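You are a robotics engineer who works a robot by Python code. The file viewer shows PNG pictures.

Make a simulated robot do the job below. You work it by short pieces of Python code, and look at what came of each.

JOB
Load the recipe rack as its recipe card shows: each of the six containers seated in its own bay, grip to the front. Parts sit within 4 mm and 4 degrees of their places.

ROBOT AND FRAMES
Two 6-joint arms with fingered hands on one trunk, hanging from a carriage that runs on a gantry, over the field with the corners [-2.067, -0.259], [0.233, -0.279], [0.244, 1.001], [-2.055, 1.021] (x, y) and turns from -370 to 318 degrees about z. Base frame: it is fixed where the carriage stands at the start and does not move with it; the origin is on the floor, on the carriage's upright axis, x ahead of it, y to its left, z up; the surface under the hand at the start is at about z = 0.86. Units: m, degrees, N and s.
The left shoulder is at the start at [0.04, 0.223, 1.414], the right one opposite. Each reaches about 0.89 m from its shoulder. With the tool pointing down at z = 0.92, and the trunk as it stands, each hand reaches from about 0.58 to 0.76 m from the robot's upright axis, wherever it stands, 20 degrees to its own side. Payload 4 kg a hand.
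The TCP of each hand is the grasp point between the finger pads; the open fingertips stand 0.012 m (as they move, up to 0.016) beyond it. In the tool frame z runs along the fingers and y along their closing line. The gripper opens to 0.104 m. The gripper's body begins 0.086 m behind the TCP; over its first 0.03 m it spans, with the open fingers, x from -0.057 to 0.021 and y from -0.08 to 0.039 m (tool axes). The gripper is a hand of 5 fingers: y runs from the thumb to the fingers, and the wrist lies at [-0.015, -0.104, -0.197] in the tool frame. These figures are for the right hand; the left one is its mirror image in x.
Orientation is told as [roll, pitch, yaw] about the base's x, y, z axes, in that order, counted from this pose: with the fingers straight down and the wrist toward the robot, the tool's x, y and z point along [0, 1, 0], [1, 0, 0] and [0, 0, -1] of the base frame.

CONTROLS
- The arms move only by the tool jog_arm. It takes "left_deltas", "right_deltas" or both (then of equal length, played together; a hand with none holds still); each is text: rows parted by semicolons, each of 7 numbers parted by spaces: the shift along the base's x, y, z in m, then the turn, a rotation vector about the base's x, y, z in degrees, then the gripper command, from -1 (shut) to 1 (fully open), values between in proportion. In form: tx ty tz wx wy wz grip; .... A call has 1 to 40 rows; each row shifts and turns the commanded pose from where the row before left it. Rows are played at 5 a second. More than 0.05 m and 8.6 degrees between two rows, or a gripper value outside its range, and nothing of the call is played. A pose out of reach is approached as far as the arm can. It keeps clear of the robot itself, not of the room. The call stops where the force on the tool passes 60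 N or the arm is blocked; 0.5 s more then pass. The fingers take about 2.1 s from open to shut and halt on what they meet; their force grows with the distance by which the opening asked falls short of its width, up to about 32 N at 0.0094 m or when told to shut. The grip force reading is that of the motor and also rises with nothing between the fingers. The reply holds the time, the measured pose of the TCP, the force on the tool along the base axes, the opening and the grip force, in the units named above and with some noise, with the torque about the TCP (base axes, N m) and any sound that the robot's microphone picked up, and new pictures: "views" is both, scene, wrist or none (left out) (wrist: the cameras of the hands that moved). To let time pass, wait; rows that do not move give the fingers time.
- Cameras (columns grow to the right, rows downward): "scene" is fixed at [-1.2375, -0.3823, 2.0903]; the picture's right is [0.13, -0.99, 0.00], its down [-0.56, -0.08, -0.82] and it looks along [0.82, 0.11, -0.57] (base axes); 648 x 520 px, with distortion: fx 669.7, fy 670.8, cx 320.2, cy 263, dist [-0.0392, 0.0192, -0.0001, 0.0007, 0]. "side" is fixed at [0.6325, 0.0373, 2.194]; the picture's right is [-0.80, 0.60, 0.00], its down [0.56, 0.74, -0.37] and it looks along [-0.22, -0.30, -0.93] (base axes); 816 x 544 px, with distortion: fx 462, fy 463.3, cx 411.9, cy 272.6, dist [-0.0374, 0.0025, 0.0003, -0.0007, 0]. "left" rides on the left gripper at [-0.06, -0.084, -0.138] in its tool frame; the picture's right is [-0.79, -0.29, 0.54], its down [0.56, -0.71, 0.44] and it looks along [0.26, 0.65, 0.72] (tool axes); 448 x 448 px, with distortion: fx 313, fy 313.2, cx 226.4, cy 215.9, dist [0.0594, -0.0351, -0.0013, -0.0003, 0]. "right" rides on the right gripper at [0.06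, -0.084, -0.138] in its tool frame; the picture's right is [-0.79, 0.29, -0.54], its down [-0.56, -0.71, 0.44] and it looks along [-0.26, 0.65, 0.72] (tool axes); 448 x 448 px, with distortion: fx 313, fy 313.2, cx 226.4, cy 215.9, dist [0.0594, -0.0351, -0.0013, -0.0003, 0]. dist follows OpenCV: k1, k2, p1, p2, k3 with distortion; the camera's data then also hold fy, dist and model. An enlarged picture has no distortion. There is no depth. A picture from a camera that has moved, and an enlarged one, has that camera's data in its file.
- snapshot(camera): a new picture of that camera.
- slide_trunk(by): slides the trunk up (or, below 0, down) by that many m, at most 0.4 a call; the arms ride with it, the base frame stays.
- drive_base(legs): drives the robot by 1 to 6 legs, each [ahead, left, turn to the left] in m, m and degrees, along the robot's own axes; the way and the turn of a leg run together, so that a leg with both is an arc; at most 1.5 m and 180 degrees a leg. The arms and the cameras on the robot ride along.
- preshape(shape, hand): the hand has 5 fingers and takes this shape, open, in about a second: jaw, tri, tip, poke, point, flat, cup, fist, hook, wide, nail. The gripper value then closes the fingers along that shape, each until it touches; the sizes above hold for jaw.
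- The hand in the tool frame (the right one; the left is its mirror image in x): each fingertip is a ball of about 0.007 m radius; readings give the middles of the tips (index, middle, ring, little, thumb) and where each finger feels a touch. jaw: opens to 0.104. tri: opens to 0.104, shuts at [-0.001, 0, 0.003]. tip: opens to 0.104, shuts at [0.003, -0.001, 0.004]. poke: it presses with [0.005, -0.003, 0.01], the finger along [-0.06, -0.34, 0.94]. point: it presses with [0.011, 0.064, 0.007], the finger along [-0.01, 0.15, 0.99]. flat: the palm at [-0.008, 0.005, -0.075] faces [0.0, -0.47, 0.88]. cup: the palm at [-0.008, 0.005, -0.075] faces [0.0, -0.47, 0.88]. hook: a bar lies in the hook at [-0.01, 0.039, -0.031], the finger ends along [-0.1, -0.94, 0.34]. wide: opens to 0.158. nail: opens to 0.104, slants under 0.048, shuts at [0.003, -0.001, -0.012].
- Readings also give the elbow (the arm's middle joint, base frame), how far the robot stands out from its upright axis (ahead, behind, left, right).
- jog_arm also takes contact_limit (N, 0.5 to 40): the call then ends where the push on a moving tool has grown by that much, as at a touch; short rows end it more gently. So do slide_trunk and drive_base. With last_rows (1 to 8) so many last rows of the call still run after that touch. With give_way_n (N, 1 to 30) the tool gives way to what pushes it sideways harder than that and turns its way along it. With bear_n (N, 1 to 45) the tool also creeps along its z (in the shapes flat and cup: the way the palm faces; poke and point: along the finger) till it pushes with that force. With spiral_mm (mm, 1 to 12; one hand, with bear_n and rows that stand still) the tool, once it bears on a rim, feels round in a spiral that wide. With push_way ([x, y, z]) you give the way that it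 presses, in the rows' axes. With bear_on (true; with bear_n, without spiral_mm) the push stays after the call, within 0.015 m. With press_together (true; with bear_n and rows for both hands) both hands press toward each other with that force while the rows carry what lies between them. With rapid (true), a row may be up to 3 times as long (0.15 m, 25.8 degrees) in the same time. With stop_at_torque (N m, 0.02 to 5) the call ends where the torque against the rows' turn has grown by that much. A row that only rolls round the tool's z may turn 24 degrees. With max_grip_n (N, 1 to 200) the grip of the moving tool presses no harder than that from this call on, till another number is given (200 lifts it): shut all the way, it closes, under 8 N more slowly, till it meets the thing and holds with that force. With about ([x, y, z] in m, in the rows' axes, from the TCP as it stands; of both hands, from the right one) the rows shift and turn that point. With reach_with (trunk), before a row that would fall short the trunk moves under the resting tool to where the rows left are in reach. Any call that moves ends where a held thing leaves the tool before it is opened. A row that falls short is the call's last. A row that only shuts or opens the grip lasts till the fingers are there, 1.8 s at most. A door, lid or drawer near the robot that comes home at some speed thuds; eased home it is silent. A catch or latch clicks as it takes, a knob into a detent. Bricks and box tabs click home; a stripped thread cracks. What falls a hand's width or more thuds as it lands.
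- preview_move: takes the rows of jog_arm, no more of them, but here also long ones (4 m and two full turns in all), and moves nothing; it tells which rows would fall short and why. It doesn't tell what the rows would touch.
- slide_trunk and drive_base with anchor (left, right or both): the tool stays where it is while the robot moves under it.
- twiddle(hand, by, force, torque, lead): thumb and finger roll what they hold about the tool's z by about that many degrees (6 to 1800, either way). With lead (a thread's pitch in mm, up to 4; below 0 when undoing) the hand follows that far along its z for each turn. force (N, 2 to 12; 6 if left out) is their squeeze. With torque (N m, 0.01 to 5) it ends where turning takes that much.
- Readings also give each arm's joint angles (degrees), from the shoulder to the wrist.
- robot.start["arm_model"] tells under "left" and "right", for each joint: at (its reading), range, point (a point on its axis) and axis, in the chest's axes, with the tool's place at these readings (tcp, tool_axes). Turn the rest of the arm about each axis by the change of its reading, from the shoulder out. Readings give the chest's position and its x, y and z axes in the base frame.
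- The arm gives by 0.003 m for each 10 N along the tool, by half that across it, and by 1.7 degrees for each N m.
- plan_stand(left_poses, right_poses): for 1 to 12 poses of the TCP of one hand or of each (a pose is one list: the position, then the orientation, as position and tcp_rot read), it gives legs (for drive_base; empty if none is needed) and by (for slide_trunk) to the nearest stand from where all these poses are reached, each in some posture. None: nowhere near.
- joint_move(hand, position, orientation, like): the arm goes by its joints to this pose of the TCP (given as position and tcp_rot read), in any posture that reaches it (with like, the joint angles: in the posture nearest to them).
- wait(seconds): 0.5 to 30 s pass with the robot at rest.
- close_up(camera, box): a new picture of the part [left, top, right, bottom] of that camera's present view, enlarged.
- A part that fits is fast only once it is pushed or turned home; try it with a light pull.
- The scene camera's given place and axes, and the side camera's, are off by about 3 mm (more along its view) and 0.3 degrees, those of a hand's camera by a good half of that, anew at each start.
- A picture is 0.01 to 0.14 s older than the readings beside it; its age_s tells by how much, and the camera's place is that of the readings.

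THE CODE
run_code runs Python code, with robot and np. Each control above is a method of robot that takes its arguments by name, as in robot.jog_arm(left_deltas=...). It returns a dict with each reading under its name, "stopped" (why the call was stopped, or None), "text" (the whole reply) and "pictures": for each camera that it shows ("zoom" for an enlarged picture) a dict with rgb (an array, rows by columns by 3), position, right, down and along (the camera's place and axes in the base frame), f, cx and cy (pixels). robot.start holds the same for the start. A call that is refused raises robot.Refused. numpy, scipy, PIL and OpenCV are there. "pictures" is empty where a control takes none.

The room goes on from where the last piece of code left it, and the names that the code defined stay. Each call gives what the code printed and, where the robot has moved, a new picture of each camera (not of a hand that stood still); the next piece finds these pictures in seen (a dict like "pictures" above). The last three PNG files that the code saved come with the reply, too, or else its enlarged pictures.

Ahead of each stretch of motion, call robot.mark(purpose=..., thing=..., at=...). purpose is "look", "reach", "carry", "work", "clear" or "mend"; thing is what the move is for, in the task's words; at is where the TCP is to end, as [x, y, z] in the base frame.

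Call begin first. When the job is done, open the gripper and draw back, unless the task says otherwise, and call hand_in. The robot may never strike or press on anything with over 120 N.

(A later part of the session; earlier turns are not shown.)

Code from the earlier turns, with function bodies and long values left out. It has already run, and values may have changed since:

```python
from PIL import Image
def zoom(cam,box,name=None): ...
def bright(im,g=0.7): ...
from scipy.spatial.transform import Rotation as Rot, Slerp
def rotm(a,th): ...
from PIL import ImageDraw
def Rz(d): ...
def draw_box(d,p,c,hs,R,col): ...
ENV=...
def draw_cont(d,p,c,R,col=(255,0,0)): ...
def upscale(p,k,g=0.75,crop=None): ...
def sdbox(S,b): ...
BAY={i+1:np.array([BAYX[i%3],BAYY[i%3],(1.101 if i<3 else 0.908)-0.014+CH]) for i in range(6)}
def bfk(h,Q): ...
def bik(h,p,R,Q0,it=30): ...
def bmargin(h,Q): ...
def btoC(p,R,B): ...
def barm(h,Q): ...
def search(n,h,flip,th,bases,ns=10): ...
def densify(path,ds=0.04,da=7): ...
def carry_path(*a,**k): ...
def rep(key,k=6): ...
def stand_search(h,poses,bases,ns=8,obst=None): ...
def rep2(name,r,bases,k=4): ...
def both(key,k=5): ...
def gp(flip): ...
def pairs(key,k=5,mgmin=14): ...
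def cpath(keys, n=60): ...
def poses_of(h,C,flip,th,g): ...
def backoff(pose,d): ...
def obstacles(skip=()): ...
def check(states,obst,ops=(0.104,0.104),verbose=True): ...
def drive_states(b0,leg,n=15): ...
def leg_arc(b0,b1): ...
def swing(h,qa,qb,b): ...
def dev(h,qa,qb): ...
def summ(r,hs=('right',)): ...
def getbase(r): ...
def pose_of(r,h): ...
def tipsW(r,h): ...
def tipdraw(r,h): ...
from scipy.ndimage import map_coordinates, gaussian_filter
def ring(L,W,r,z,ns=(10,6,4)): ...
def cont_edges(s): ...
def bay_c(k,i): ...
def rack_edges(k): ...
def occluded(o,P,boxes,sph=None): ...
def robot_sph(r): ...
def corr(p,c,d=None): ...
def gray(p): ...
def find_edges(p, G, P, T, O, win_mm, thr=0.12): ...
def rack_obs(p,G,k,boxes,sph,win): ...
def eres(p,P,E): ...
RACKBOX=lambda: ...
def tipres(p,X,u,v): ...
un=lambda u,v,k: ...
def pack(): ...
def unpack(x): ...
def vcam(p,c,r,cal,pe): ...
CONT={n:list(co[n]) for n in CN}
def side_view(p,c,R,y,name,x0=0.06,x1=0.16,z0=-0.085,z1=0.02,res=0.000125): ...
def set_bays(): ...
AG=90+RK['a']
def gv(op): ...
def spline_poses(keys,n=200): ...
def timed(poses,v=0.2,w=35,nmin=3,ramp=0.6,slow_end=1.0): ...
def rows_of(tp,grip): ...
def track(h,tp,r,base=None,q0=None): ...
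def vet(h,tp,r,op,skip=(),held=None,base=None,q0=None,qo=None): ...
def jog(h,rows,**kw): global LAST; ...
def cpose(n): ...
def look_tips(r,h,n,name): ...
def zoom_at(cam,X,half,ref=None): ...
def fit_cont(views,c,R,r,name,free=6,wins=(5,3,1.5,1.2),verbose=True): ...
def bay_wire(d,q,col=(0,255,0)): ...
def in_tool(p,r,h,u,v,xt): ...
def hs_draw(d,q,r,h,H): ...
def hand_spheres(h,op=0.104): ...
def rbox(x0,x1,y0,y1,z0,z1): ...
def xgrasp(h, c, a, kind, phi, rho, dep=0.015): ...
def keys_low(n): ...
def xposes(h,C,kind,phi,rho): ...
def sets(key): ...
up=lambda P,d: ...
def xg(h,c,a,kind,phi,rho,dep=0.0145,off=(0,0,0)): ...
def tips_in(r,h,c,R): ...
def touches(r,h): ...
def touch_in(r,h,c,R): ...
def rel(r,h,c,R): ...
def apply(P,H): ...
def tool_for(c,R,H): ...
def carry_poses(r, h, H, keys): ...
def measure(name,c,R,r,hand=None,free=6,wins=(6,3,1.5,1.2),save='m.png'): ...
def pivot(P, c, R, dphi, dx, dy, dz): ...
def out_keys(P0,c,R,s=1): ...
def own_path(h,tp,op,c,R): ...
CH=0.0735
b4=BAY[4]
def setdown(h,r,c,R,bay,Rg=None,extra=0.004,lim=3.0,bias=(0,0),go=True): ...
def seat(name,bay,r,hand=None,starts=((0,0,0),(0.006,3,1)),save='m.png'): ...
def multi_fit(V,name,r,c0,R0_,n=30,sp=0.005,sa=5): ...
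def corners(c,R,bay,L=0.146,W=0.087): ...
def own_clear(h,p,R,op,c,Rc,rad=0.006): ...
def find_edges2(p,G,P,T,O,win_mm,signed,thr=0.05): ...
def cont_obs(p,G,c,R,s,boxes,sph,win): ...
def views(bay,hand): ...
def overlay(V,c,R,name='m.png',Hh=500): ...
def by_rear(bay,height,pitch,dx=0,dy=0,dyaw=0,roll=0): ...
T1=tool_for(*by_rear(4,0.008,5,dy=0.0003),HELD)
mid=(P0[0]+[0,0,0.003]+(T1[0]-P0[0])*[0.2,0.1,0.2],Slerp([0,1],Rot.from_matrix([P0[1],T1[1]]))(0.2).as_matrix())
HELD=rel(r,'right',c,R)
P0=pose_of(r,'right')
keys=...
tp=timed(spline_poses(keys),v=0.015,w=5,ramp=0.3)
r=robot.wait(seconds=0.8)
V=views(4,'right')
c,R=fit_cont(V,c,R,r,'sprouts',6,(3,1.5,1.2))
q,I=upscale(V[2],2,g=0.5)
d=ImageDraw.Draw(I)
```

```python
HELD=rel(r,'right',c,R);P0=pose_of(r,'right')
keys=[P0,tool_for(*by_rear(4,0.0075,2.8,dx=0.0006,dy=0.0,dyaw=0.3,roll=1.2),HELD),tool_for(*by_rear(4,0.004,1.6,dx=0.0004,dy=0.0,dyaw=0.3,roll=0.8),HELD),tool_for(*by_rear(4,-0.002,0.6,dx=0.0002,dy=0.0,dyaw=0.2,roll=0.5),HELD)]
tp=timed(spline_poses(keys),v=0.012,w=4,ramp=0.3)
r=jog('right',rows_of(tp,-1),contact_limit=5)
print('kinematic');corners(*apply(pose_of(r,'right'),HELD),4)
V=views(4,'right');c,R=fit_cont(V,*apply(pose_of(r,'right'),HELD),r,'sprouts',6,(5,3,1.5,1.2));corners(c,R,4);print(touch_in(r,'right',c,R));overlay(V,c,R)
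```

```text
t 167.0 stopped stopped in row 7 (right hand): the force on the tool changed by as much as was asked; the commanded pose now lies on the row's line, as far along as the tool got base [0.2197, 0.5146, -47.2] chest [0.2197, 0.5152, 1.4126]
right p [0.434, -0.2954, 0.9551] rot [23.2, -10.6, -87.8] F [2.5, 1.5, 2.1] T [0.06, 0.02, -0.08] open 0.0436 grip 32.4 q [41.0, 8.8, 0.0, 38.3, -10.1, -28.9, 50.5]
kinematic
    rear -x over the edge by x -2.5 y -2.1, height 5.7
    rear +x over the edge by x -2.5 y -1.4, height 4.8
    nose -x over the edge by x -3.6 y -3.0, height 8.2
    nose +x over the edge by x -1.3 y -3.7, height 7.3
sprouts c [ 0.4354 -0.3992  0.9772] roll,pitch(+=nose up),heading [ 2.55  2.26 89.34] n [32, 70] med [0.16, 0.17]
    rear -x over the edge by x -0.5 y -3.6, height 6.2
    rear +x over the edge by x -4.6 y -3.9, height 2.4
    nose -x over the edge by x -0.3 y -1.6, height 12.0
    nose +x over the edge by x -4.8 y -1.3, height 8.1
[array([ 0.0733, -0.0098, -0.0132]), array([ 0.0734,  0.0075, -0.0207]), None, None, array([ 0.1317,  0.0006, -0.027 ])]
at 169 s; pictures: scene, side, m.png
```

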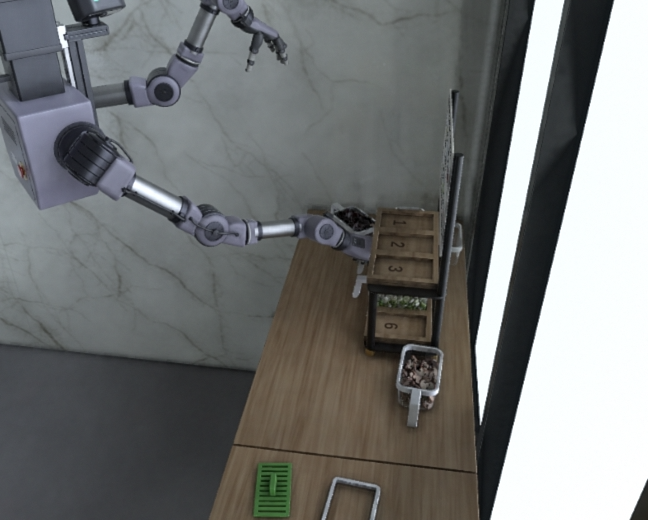

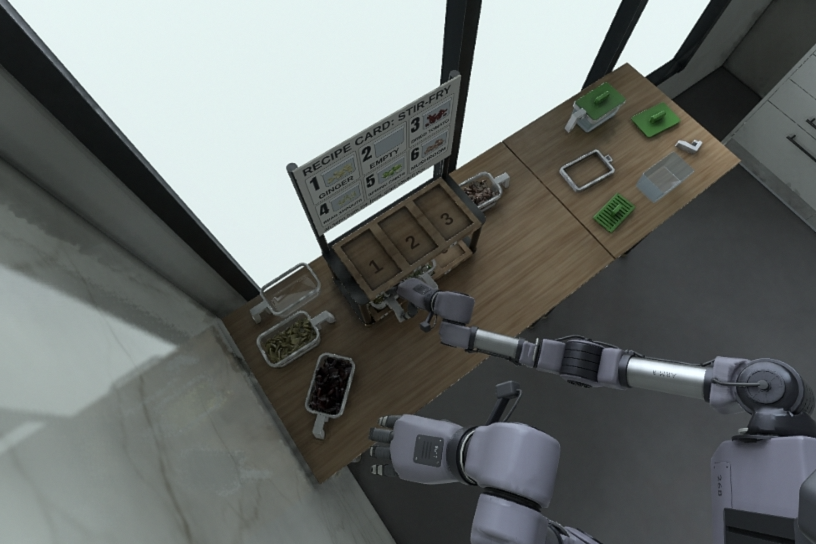

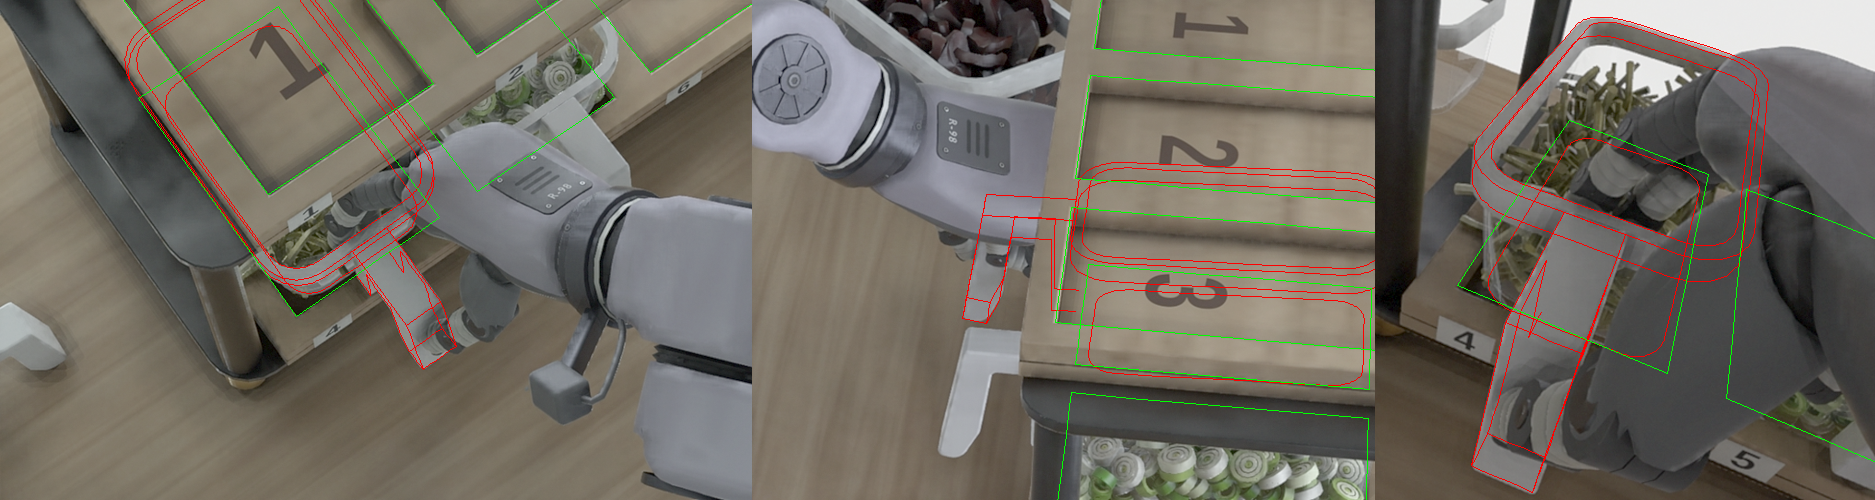

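```python
HELD=rel(r,'right',c,R);P0=pose_of(r,'right')
piv=c+R@[0.073,0,-CH]
def turn_about(P,piv,Rd,sh=(0,0,0)): return piv+Rd@(P[0]-piv)+np.array(sh),Rd@P[1]
keys=[P0,turn_about(P0,piv,Rz(0.2),(0.002,0.0003,0.0003)),turn_about(P0,piv,Rz(0.3)@rotm(R[:,1],np.radians(-1.8)),(0.003,0.0006,-0.001))]
tp=timed(spline_poses(keys),v=0.01,w=4,ramp=0.3)
r=jog('right',rows_of(tp,-1))
V=views(4,'right');c,R=fit_cont(V,*apply(pose_of(r,'right'),HELD),r,'sprouts',6,(5,3,1.5,1.2));corners(c,R,4);print(touch_in(r,'right',c,R));overlay(V,c,R)
```

```text
t 173.1 stopped None base [0.2196, 0.5147, -47.2] chest [0.2195, 0.515, 1.4127]
right p [0.4366, -0.2974, 0.9554] rot [22.9, -8.6, -87.7] F [-0.1, 2.2, 2.6] T [0.1, 0.07, -0.1] open 0.0436 grip 31.8 q [43.0, 8.8, 0.0, 36.2, -8.1, -30.5, 48.9]
sprouts c [ 0.437  -0.4017  0.9729] roll,pitch(+=nose up),heading [ 4.3   0.61 89.36] n [25, 69] med [0.17, 0.2]
    rear -x over the edge by x 0.1 y -4.0, height 5.5
    rear +x over the edge by x -5.3 y -4.1, height -1.1
    nose -x over the edge by x 0.2 y -1.1, height 7.0
    nose +x over the edge by x -5.5 y -0.9, height 0.5
[array([ 0.0732, -0.0106, -0.0108]), array([ 0.0734,  0.0075, -0.0196]), array([0.0804, 0.0409, 0.0023]), None, array([ 0.132 , -0.0012, -0.0252])]
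at 175 s; pictures: scene, side, m.png
```

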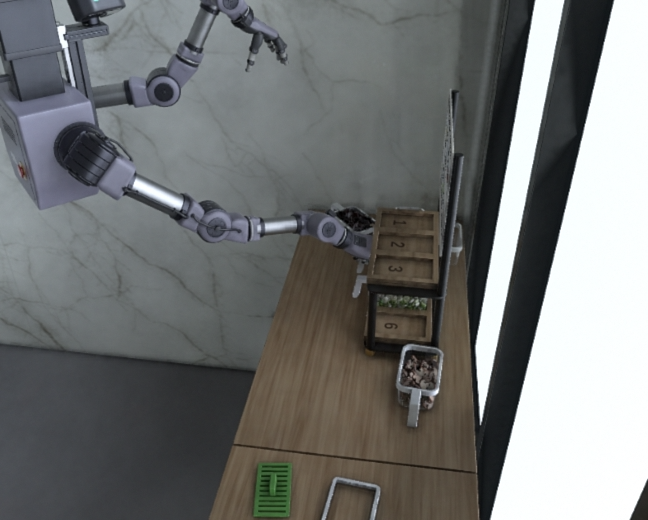

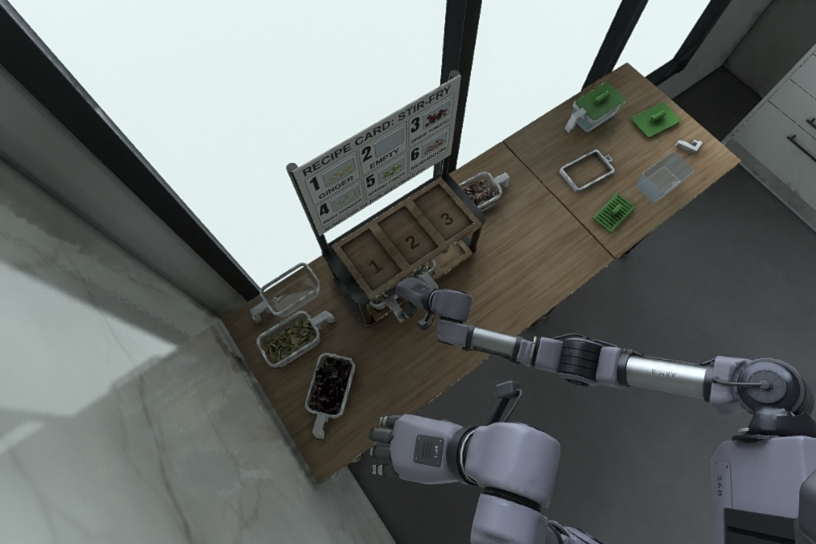

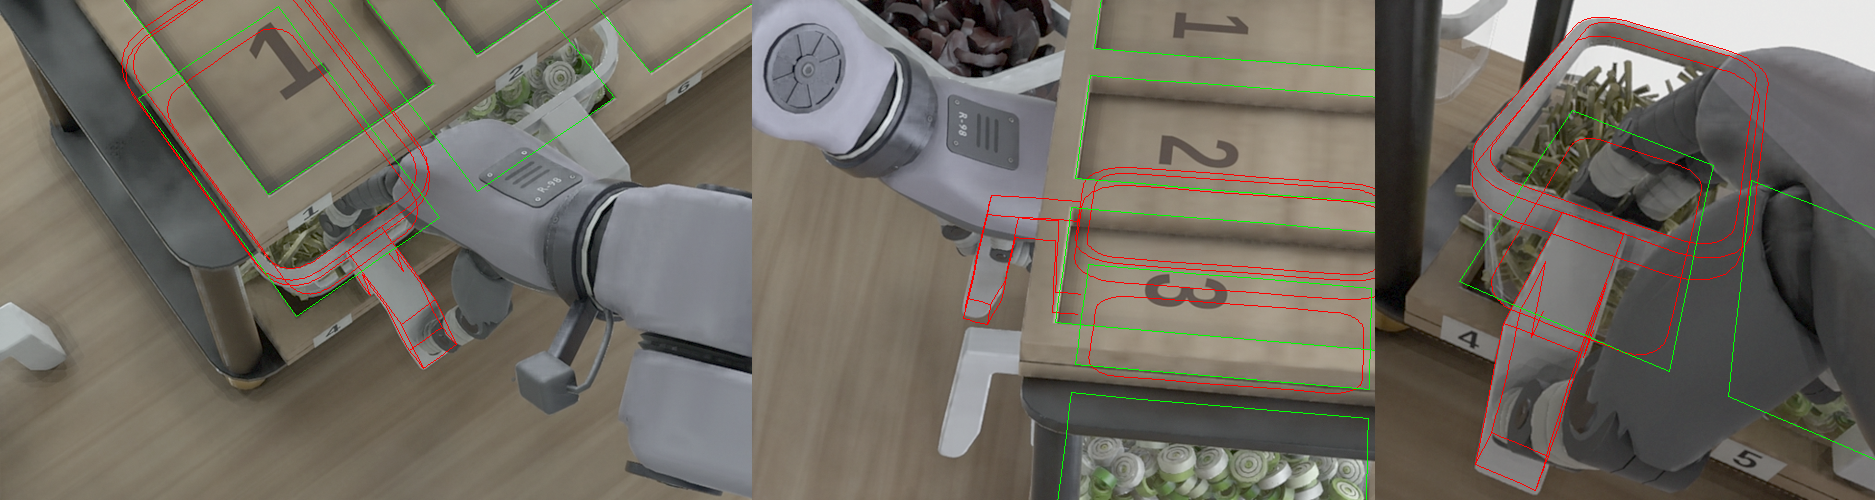

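```python
robot.mark(purpose='clear',thing='bean sprouts container',at=[0.43,-0.24,1.0])
r=jog('right',['0 0 0 0 0 0 %.3f'%gv(0.086)]);print(touches(r,'right'))
V=views(4,'right');c,R=multi_fit(V,'sprouts',r,b4+[0,-0.001,0.001],Rz(89.3)@rotm([1,0,0],0.02),6,0.0015,1.5);corners(c,R,4);print(c-b4);overlay(V,c,R)
```

```text
t 177.7 stopped None base [0.2196, 0.5147, -47.2] chest [0.2187, 0.5152, 1.4118]
right p [0.4331, -0.2943, 0.9569] rot [22.6, -8.9, -88.3] F [-3.1, 8.5, 4.8] T [-0.28, 0.05, -0.44] open 0.0871 grip 0.1 q [42.2, 8.7, 0.0, 37.6, -9.6, -31.2, 50.2]
[None, None, [-0.0311, 0.0301, -0.0311], None, None]
88 [ 0.4343 -0.4042  0.9744] [ 0.835  -1.915  89.3976]
83 [ 0.4347 -0.4046  0.9733] [ 0.8084 -2.5025 89.5933]
83 [ 0.4347 -0.4046  0.9733] [ 0.8084 -2.5025 89.5933]
    rear -x over the edge by x -1.5 y -3.5, height 7.4
    rear +x over the edge by x -3.5 y -3.5, height 6.1
    nose -x over the edge by x -1.4 y -1.7, height 2.5
    nose +x over the edge by x -3.5 y -1.7, height 1.2
[ 0.     -0.0034  0.0043]
at 180 s; pictures: scene, right, side, m.png
```

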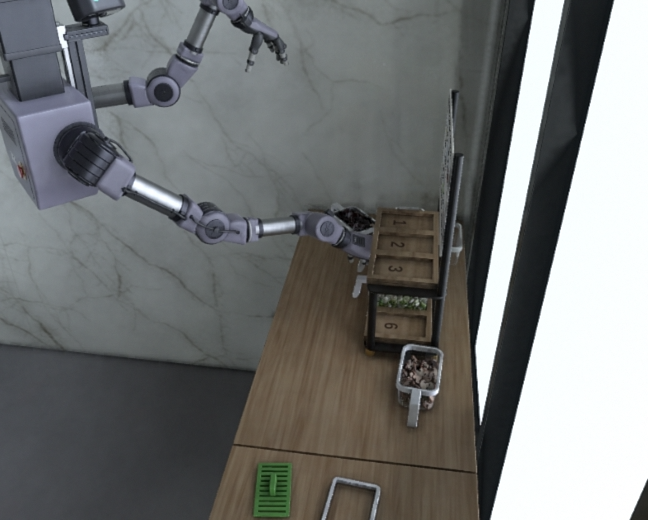

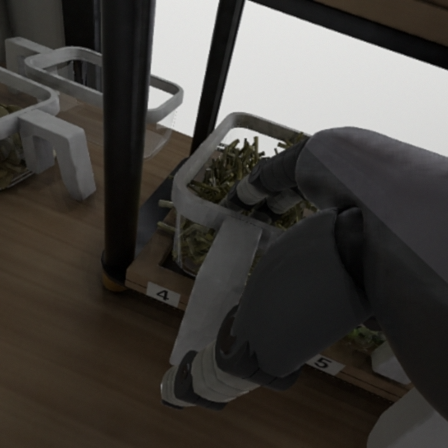

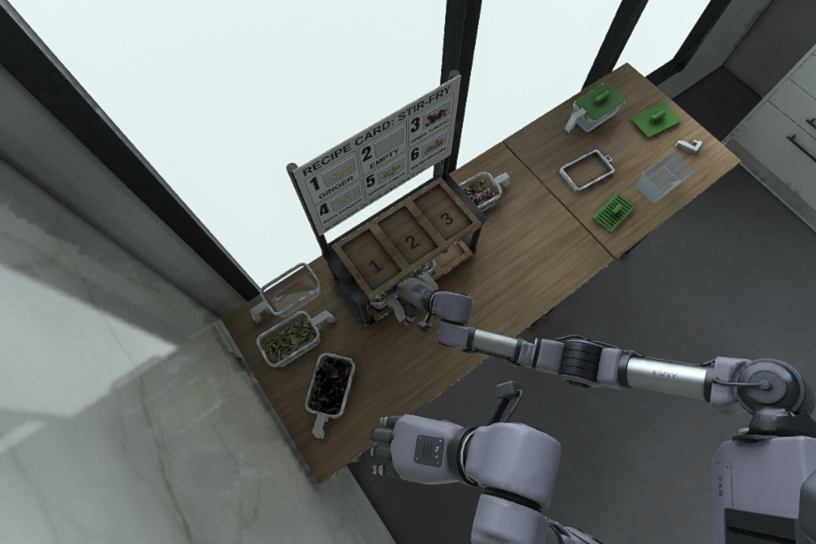

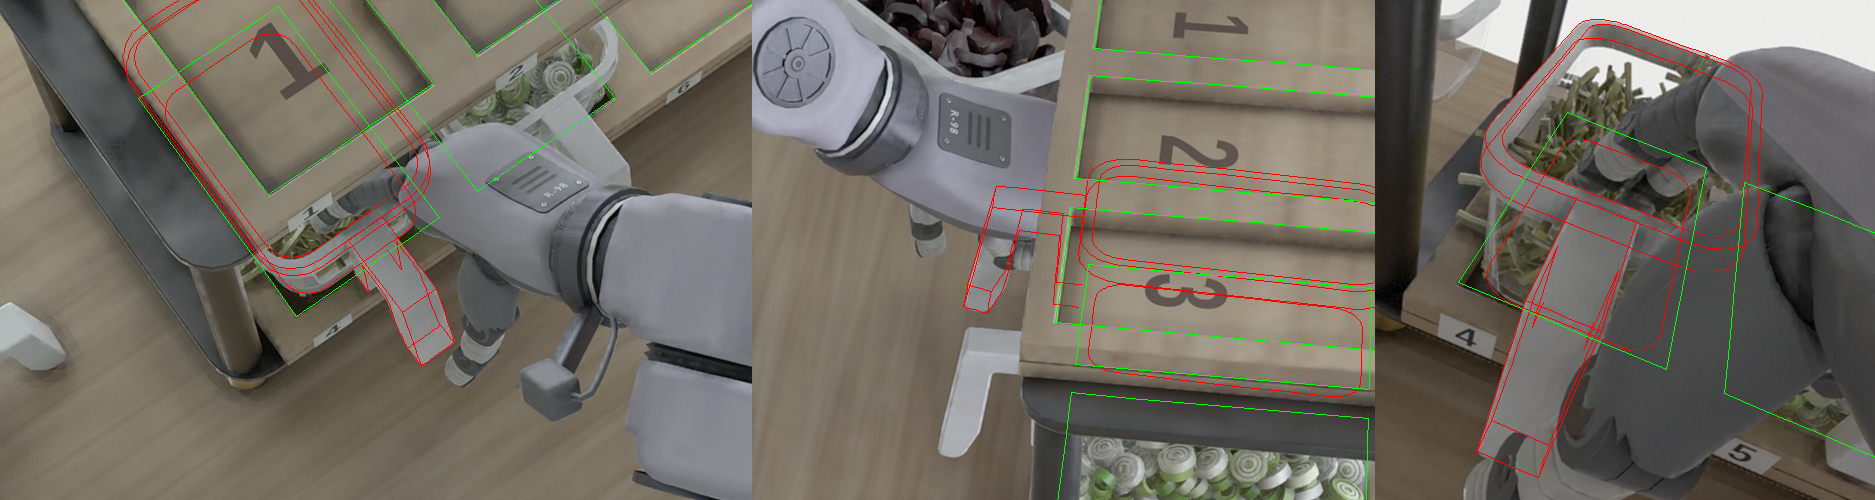

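```python
CONT['sprouts']=[b4[0]-0.0005,b4[1]-0.001,AG,0.970];cs,Rs=cpose('sprouts');P0=pose_of(r,'right')
keys=[P0,pivot(P0,cs,Rs,2.5,0.004,0.001,0.003),pivot(P0,cs,Rs,7,0.006,0.002,0.013),pivot(P0,cs,Rs,12,0.010,0.004,0.027),pivot(P0,cs,Rs,13,0.045,0.012,0.042),pivot(P0,cs,Rs,10,0.09,0.04,0.06)]
tp=timed(spline_poses(keys),v=0.07,w=15,ramp=1.2,slow_end=0.4)
Q=vet('right',tp,r,0.087,skip=('sprouts',));own_path('right',tp,0.087,cs,Rs)
r=jog('right',rows_of(tp,gv(0.087)))
V=views(4,None)+[corr(zoom('right',[0,0,448,448]),'right')]
c,R=fit_cont(V[:2],cs,Rs,r,'sprouts',6,(4,3,1.5,1.2));print(c-b4);corners(c,R,4);overlay(V,c,R)
c_,R_=fit_cont(V[:2],cs,Rs,r,'sprouts',3,(3,1.5,1.2));print(c_-b4)
```

```text
rows 16 ikerr 0.0000 maxstep 5 qend [ 17.   6.  85. -18. -46.  52.] {'right hand': (0.01, 'onion0', 0), 'right arm': (0.068, 'upp', 0), 'right trunk': (0.109, '', 13), 'right jm': (28.863, '', 12), 'arm-arm': (0.274, '', 0)}
  own [ 4  4  6  5  4  5  8 14 22 28 32 37 43 48 55 60 61]
t 186.2 stopped None base [0.2197, 0.5146, -47.2] chest [0.2191, 0.5144, 1.411]
right p [0.3978, -0.2061, 1.0146] rot [22.6, -18.3, -87.6] F [-0.6, 0.0, 0.8] T [-0.02, -0.05, -0.03] open 0.0879 grip 0.1 q [17.2, 6.7, 0.0, 84.0, -16.2, -45.7, 51.3]
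sprouts c [ 0.4397 -0.4007  0.9742] roll,pitch(+=nose up),heading [ 3.19 -0.14 89.76] n [53, 17] med [0.09, 0.31]
[0.0054 0.0002 0.0041]
    rear -x over the edge by x -3.5 y -2.4, height 6.8
    rear +x over the edge by x -1.6 y -1.9, height 1.9
    nose -x over the edge by x -4.3 y -2.7, height 6.4
    nose +x over the edge by x -0.8 y -3.2, height 1.6
sprouts c [ 0.4393 -0.4019  0.97  ] roll,pitch(+=nose up),heading [ 0.    0.   90.96] n [39, 4] med [0.3, 0.78]
[ 0.005  -0.001  -0.0002]
at 188 s; pictures: scene, right, side, m.png
```

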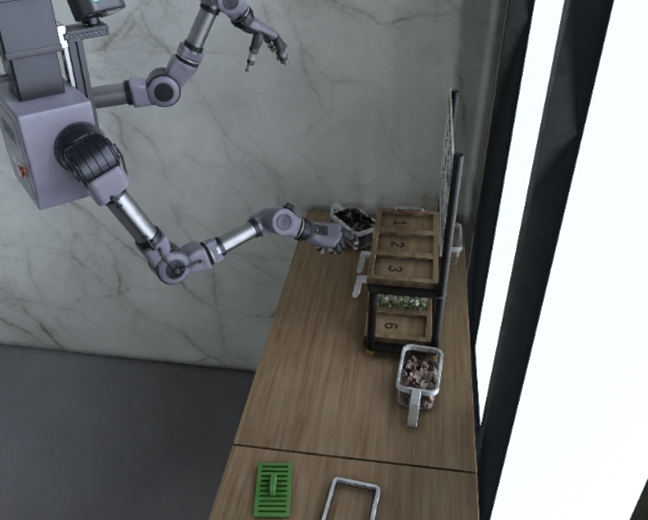

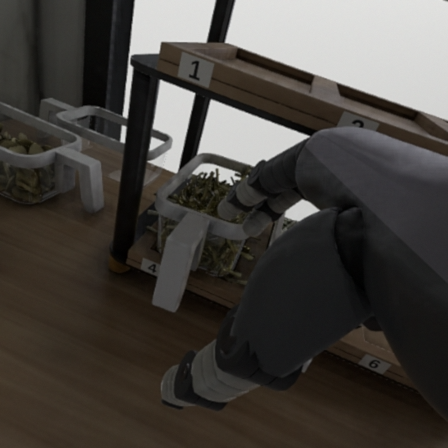

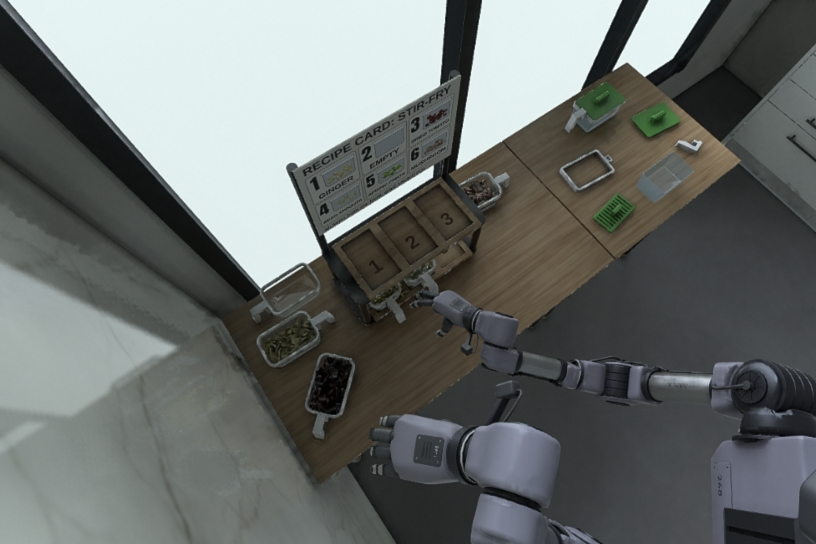

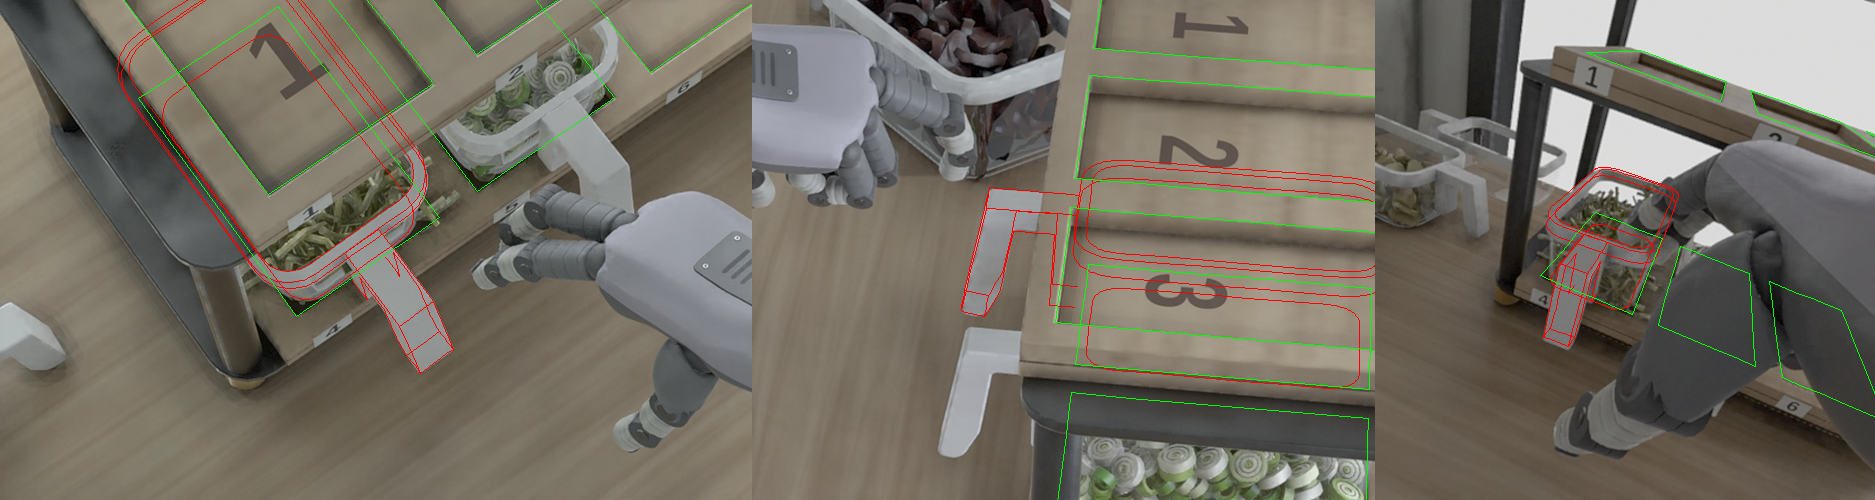

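```python
Image.fromarray(bright(zoom('right',[140,170,290,320])['rgb'],0.5)).resize((1000,1000),Image.BICUBIC).save('s1.png')
Image.fromarray(bright(zoom('side',[362,268,430,326])['rgb'])).resize((1428,948),Image.BICUBIC).save('s2.png')
Image.fromarray(bright(zoom('right',[195,225,270,300])['rgb'],0.5)).resize((1000,1000),Image.BICUBIC).save('s3.png')
```

```text
at 194 s; pictures: s1.png, s2.png, s3.png
```

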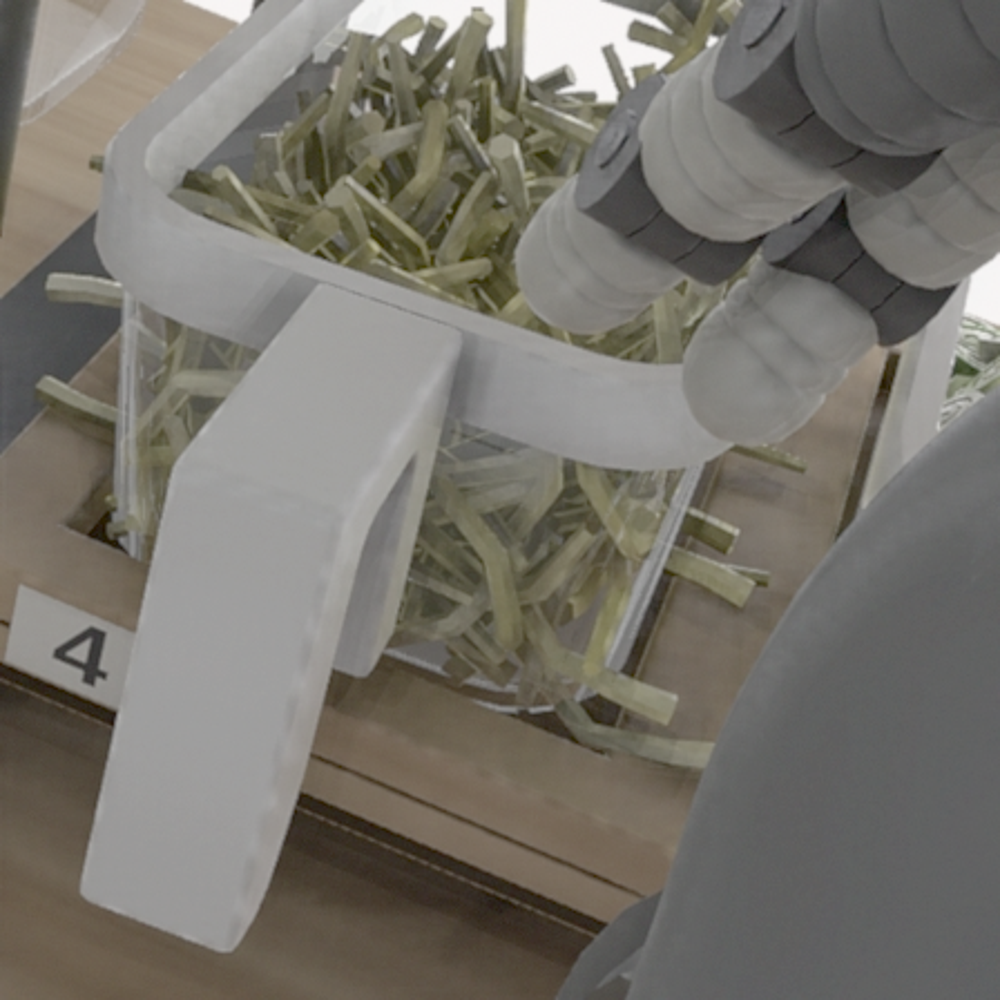

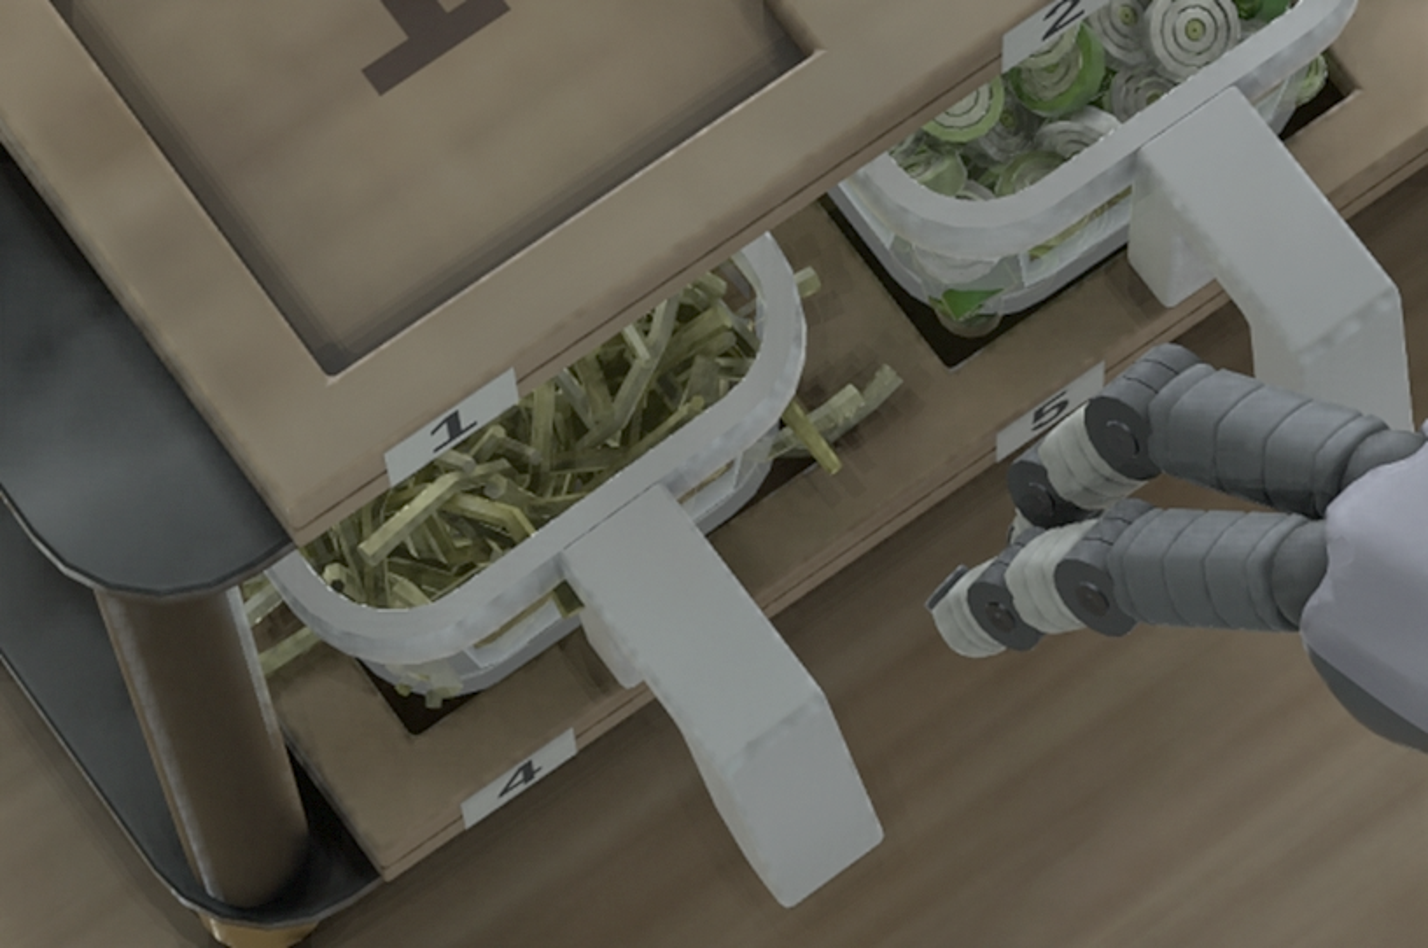

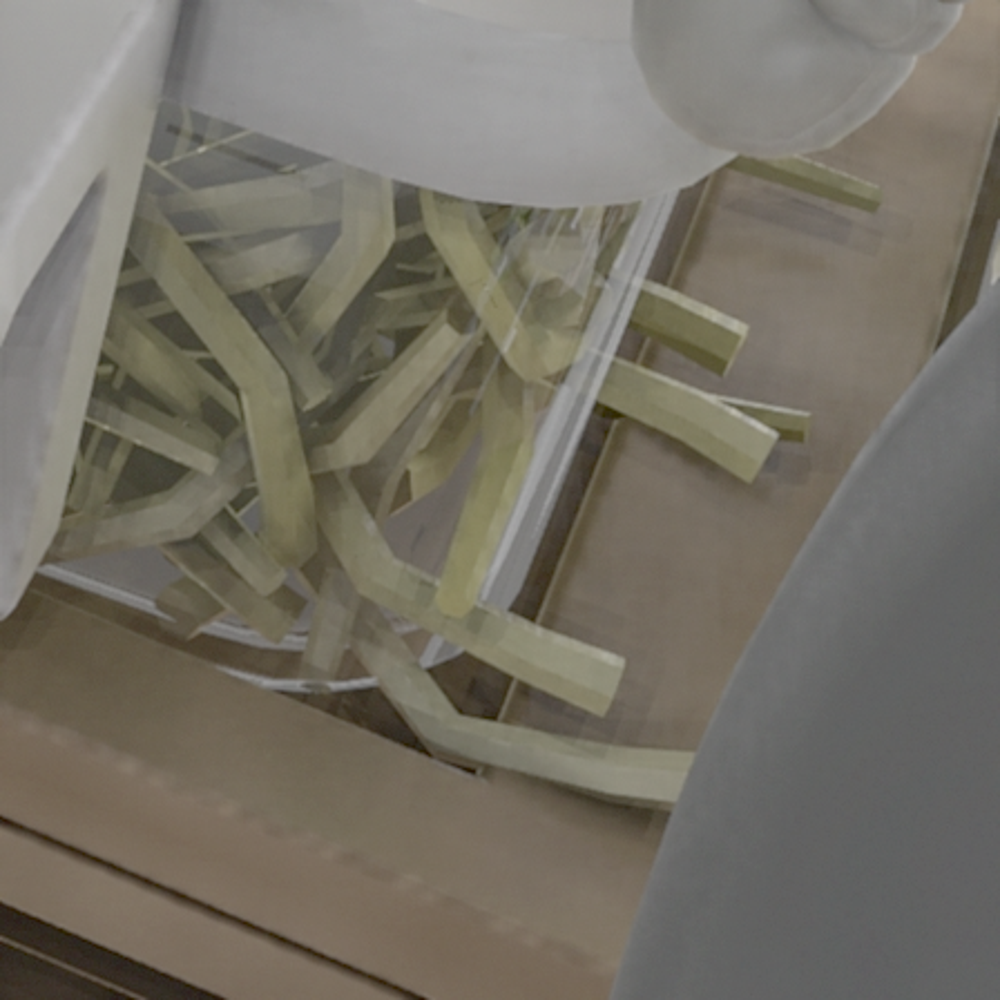

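```python
A_=[zoom('right',[140,170,290,320]) for i in range(4)]
B_=[zoom('side',[362,268,430,326]) for i in range(3)]
g=lambda p:gaussian_filter(p['rgb'].astype(float).mean(2),1.0)
D1=np.max([np.abs(g(A_[i])-g(A_[0])) for i in(1,2,3)],0);D2=np.max([np.abs(g(B_[i])-g(B_[0])) for i in(1,2)],0)
Image.fromarray(np.clip(D1*20,0,255).astype(np.uint8)).resize((800,800)).save('s1.png');Image.fromarray(np.clip(D2*20,0,255).astype(np.uint8)).save('s2.png')
S_=[robot.snapshot(camera='side')['pictures']['side'] for i in range(2)];D3=np.abs(g(S_[0])-g(S_[1]));Image.fromarray(np.clip(D3*20,0,255).astype(np.uint8)).save('s3.png')
V=views(4,None)+[corr(A_[-1],'right')];c,R=fit_cont(V,c,R,r,'sprouts',6,(3,1.5,1.2));print(c-b4);corners(c,R,4)
```

```text
sprouts c [ 0.4398 -0.402   0.9713] roll,pitch(+=nose up),heading [ 3.01 -0.6  90.25] n [50, 6, 57] med [0.2, 0.21, 0.21]
[ 0.0055 -0.0011  0.0011]
    rear -x over the edge by x -3.2 y -3.6, height 4.3
    rear +x over the edge by x -1.9 y -2.3, height -0.3
    nose -x over the edge by x -5.3 y -1.5, height 2.7
    nose +x over the edge by x 0.2 y -2.9, height -1.8
at 203 s; pictures: s1.png, s2.png, s3.png
```

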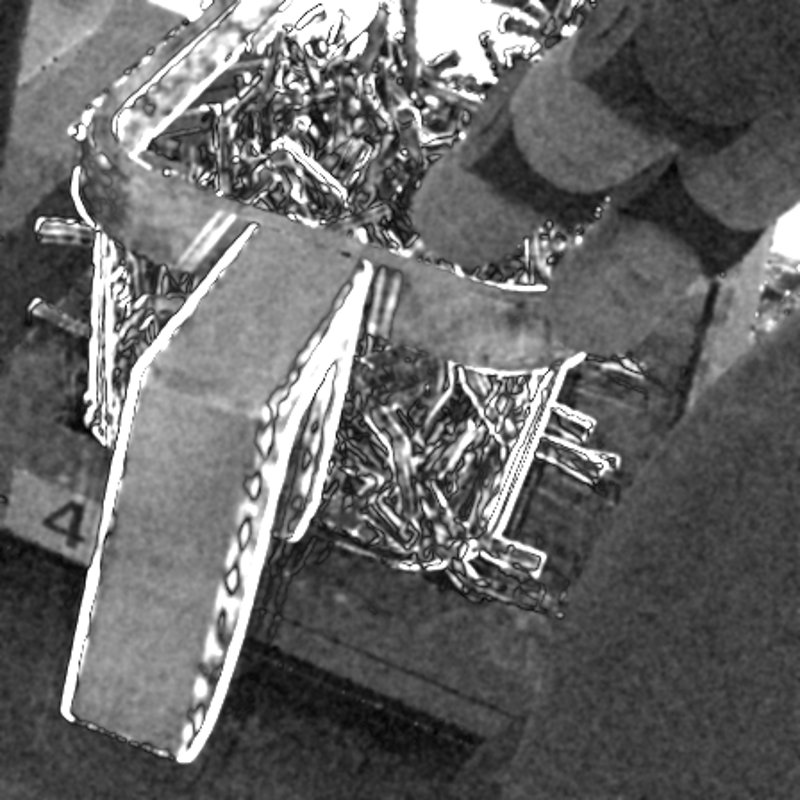

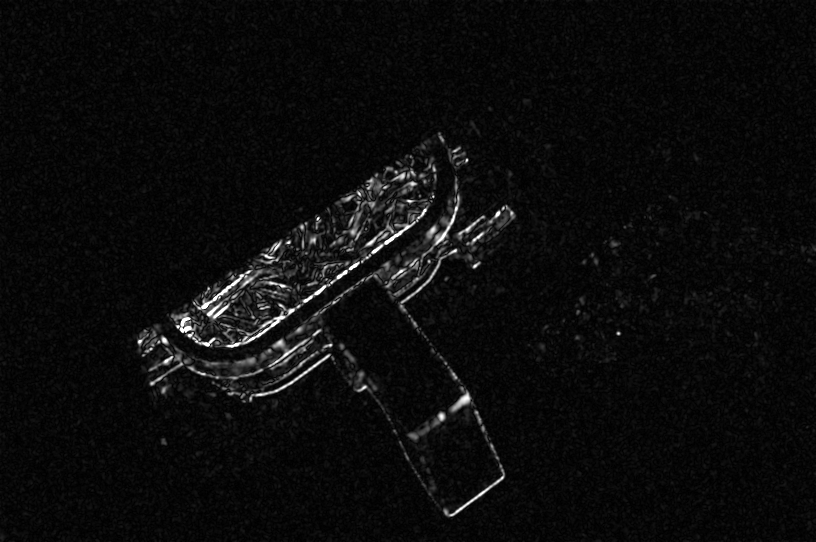

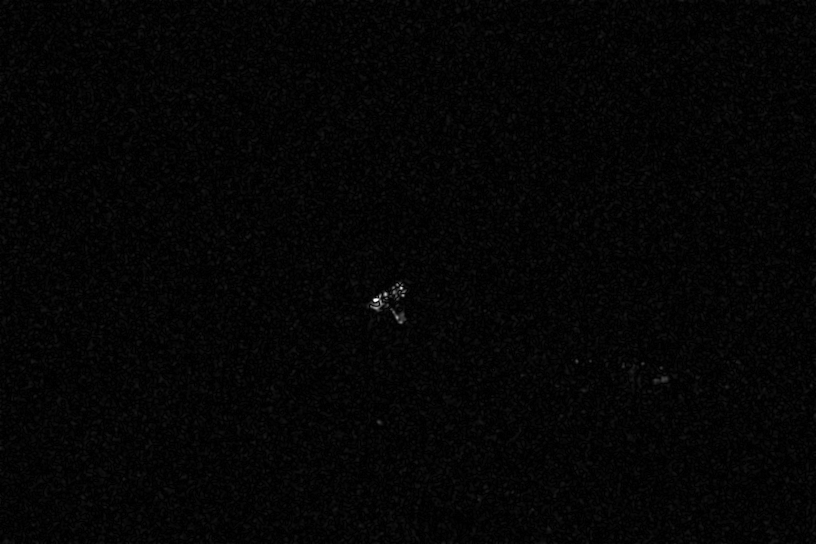

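```python
TS=[]
for i in range(10):
    V=[zoom_at('side',b4+[0,0.08,-0.02],68),corr(zoom('right',[130,140,310,320]),'right')]
    c,R=fit_cont(V,c,R,r,'sprouts',6,(3,1.5,1.2),False);TS.append(V)
    print(np.round((c-b4)*1000,1),np.round(Rot.from_matrix(R).as_euler('xyz',degrees=True),2))
q,I=upscale(V[1],2.2,g=0.5);d=ImageDraw.Draw(I);draw_cont(d,q,c,R);bay_wire(d,q);I.save('s1.png')
Image.fromarray(bright(TS[0][1]['rgb'],0.5)).resize((985,985),Image.BICUBIC).save('s2.png')
```

```text
[ 5.7 -2.2  1.4] [ 3.14 -0.8  90.26]
[ 5.1 -1.9  2.4] [ 3.35 -0.   89.85]
[ 5.2 -2.1  2.4] [ 3.42  0.02 89.88]
[ 5.2 -2.   2.7] [ 3.41 -0.15 89.93]
[ 5.2 -2.   2.6] [ 3.38 -0.08 89.91]
[ 5.2 -2.   2.5] [ 3.47 -0.05 89.91]
[ 5.2 -2.   2.5] [ 3.4  -0.05 89.91]
[ 5.3 -2.   2.5] [ 3.46 -0.05 89.92]
[ 5.2 -2.1  2.5] [ 3.45 -0.04 89.91]
[ 5.2 -2.   2.5] [ 3.38 -0.06 89.9 ]
at 218 s; pictures: s1.png, s2.png
```

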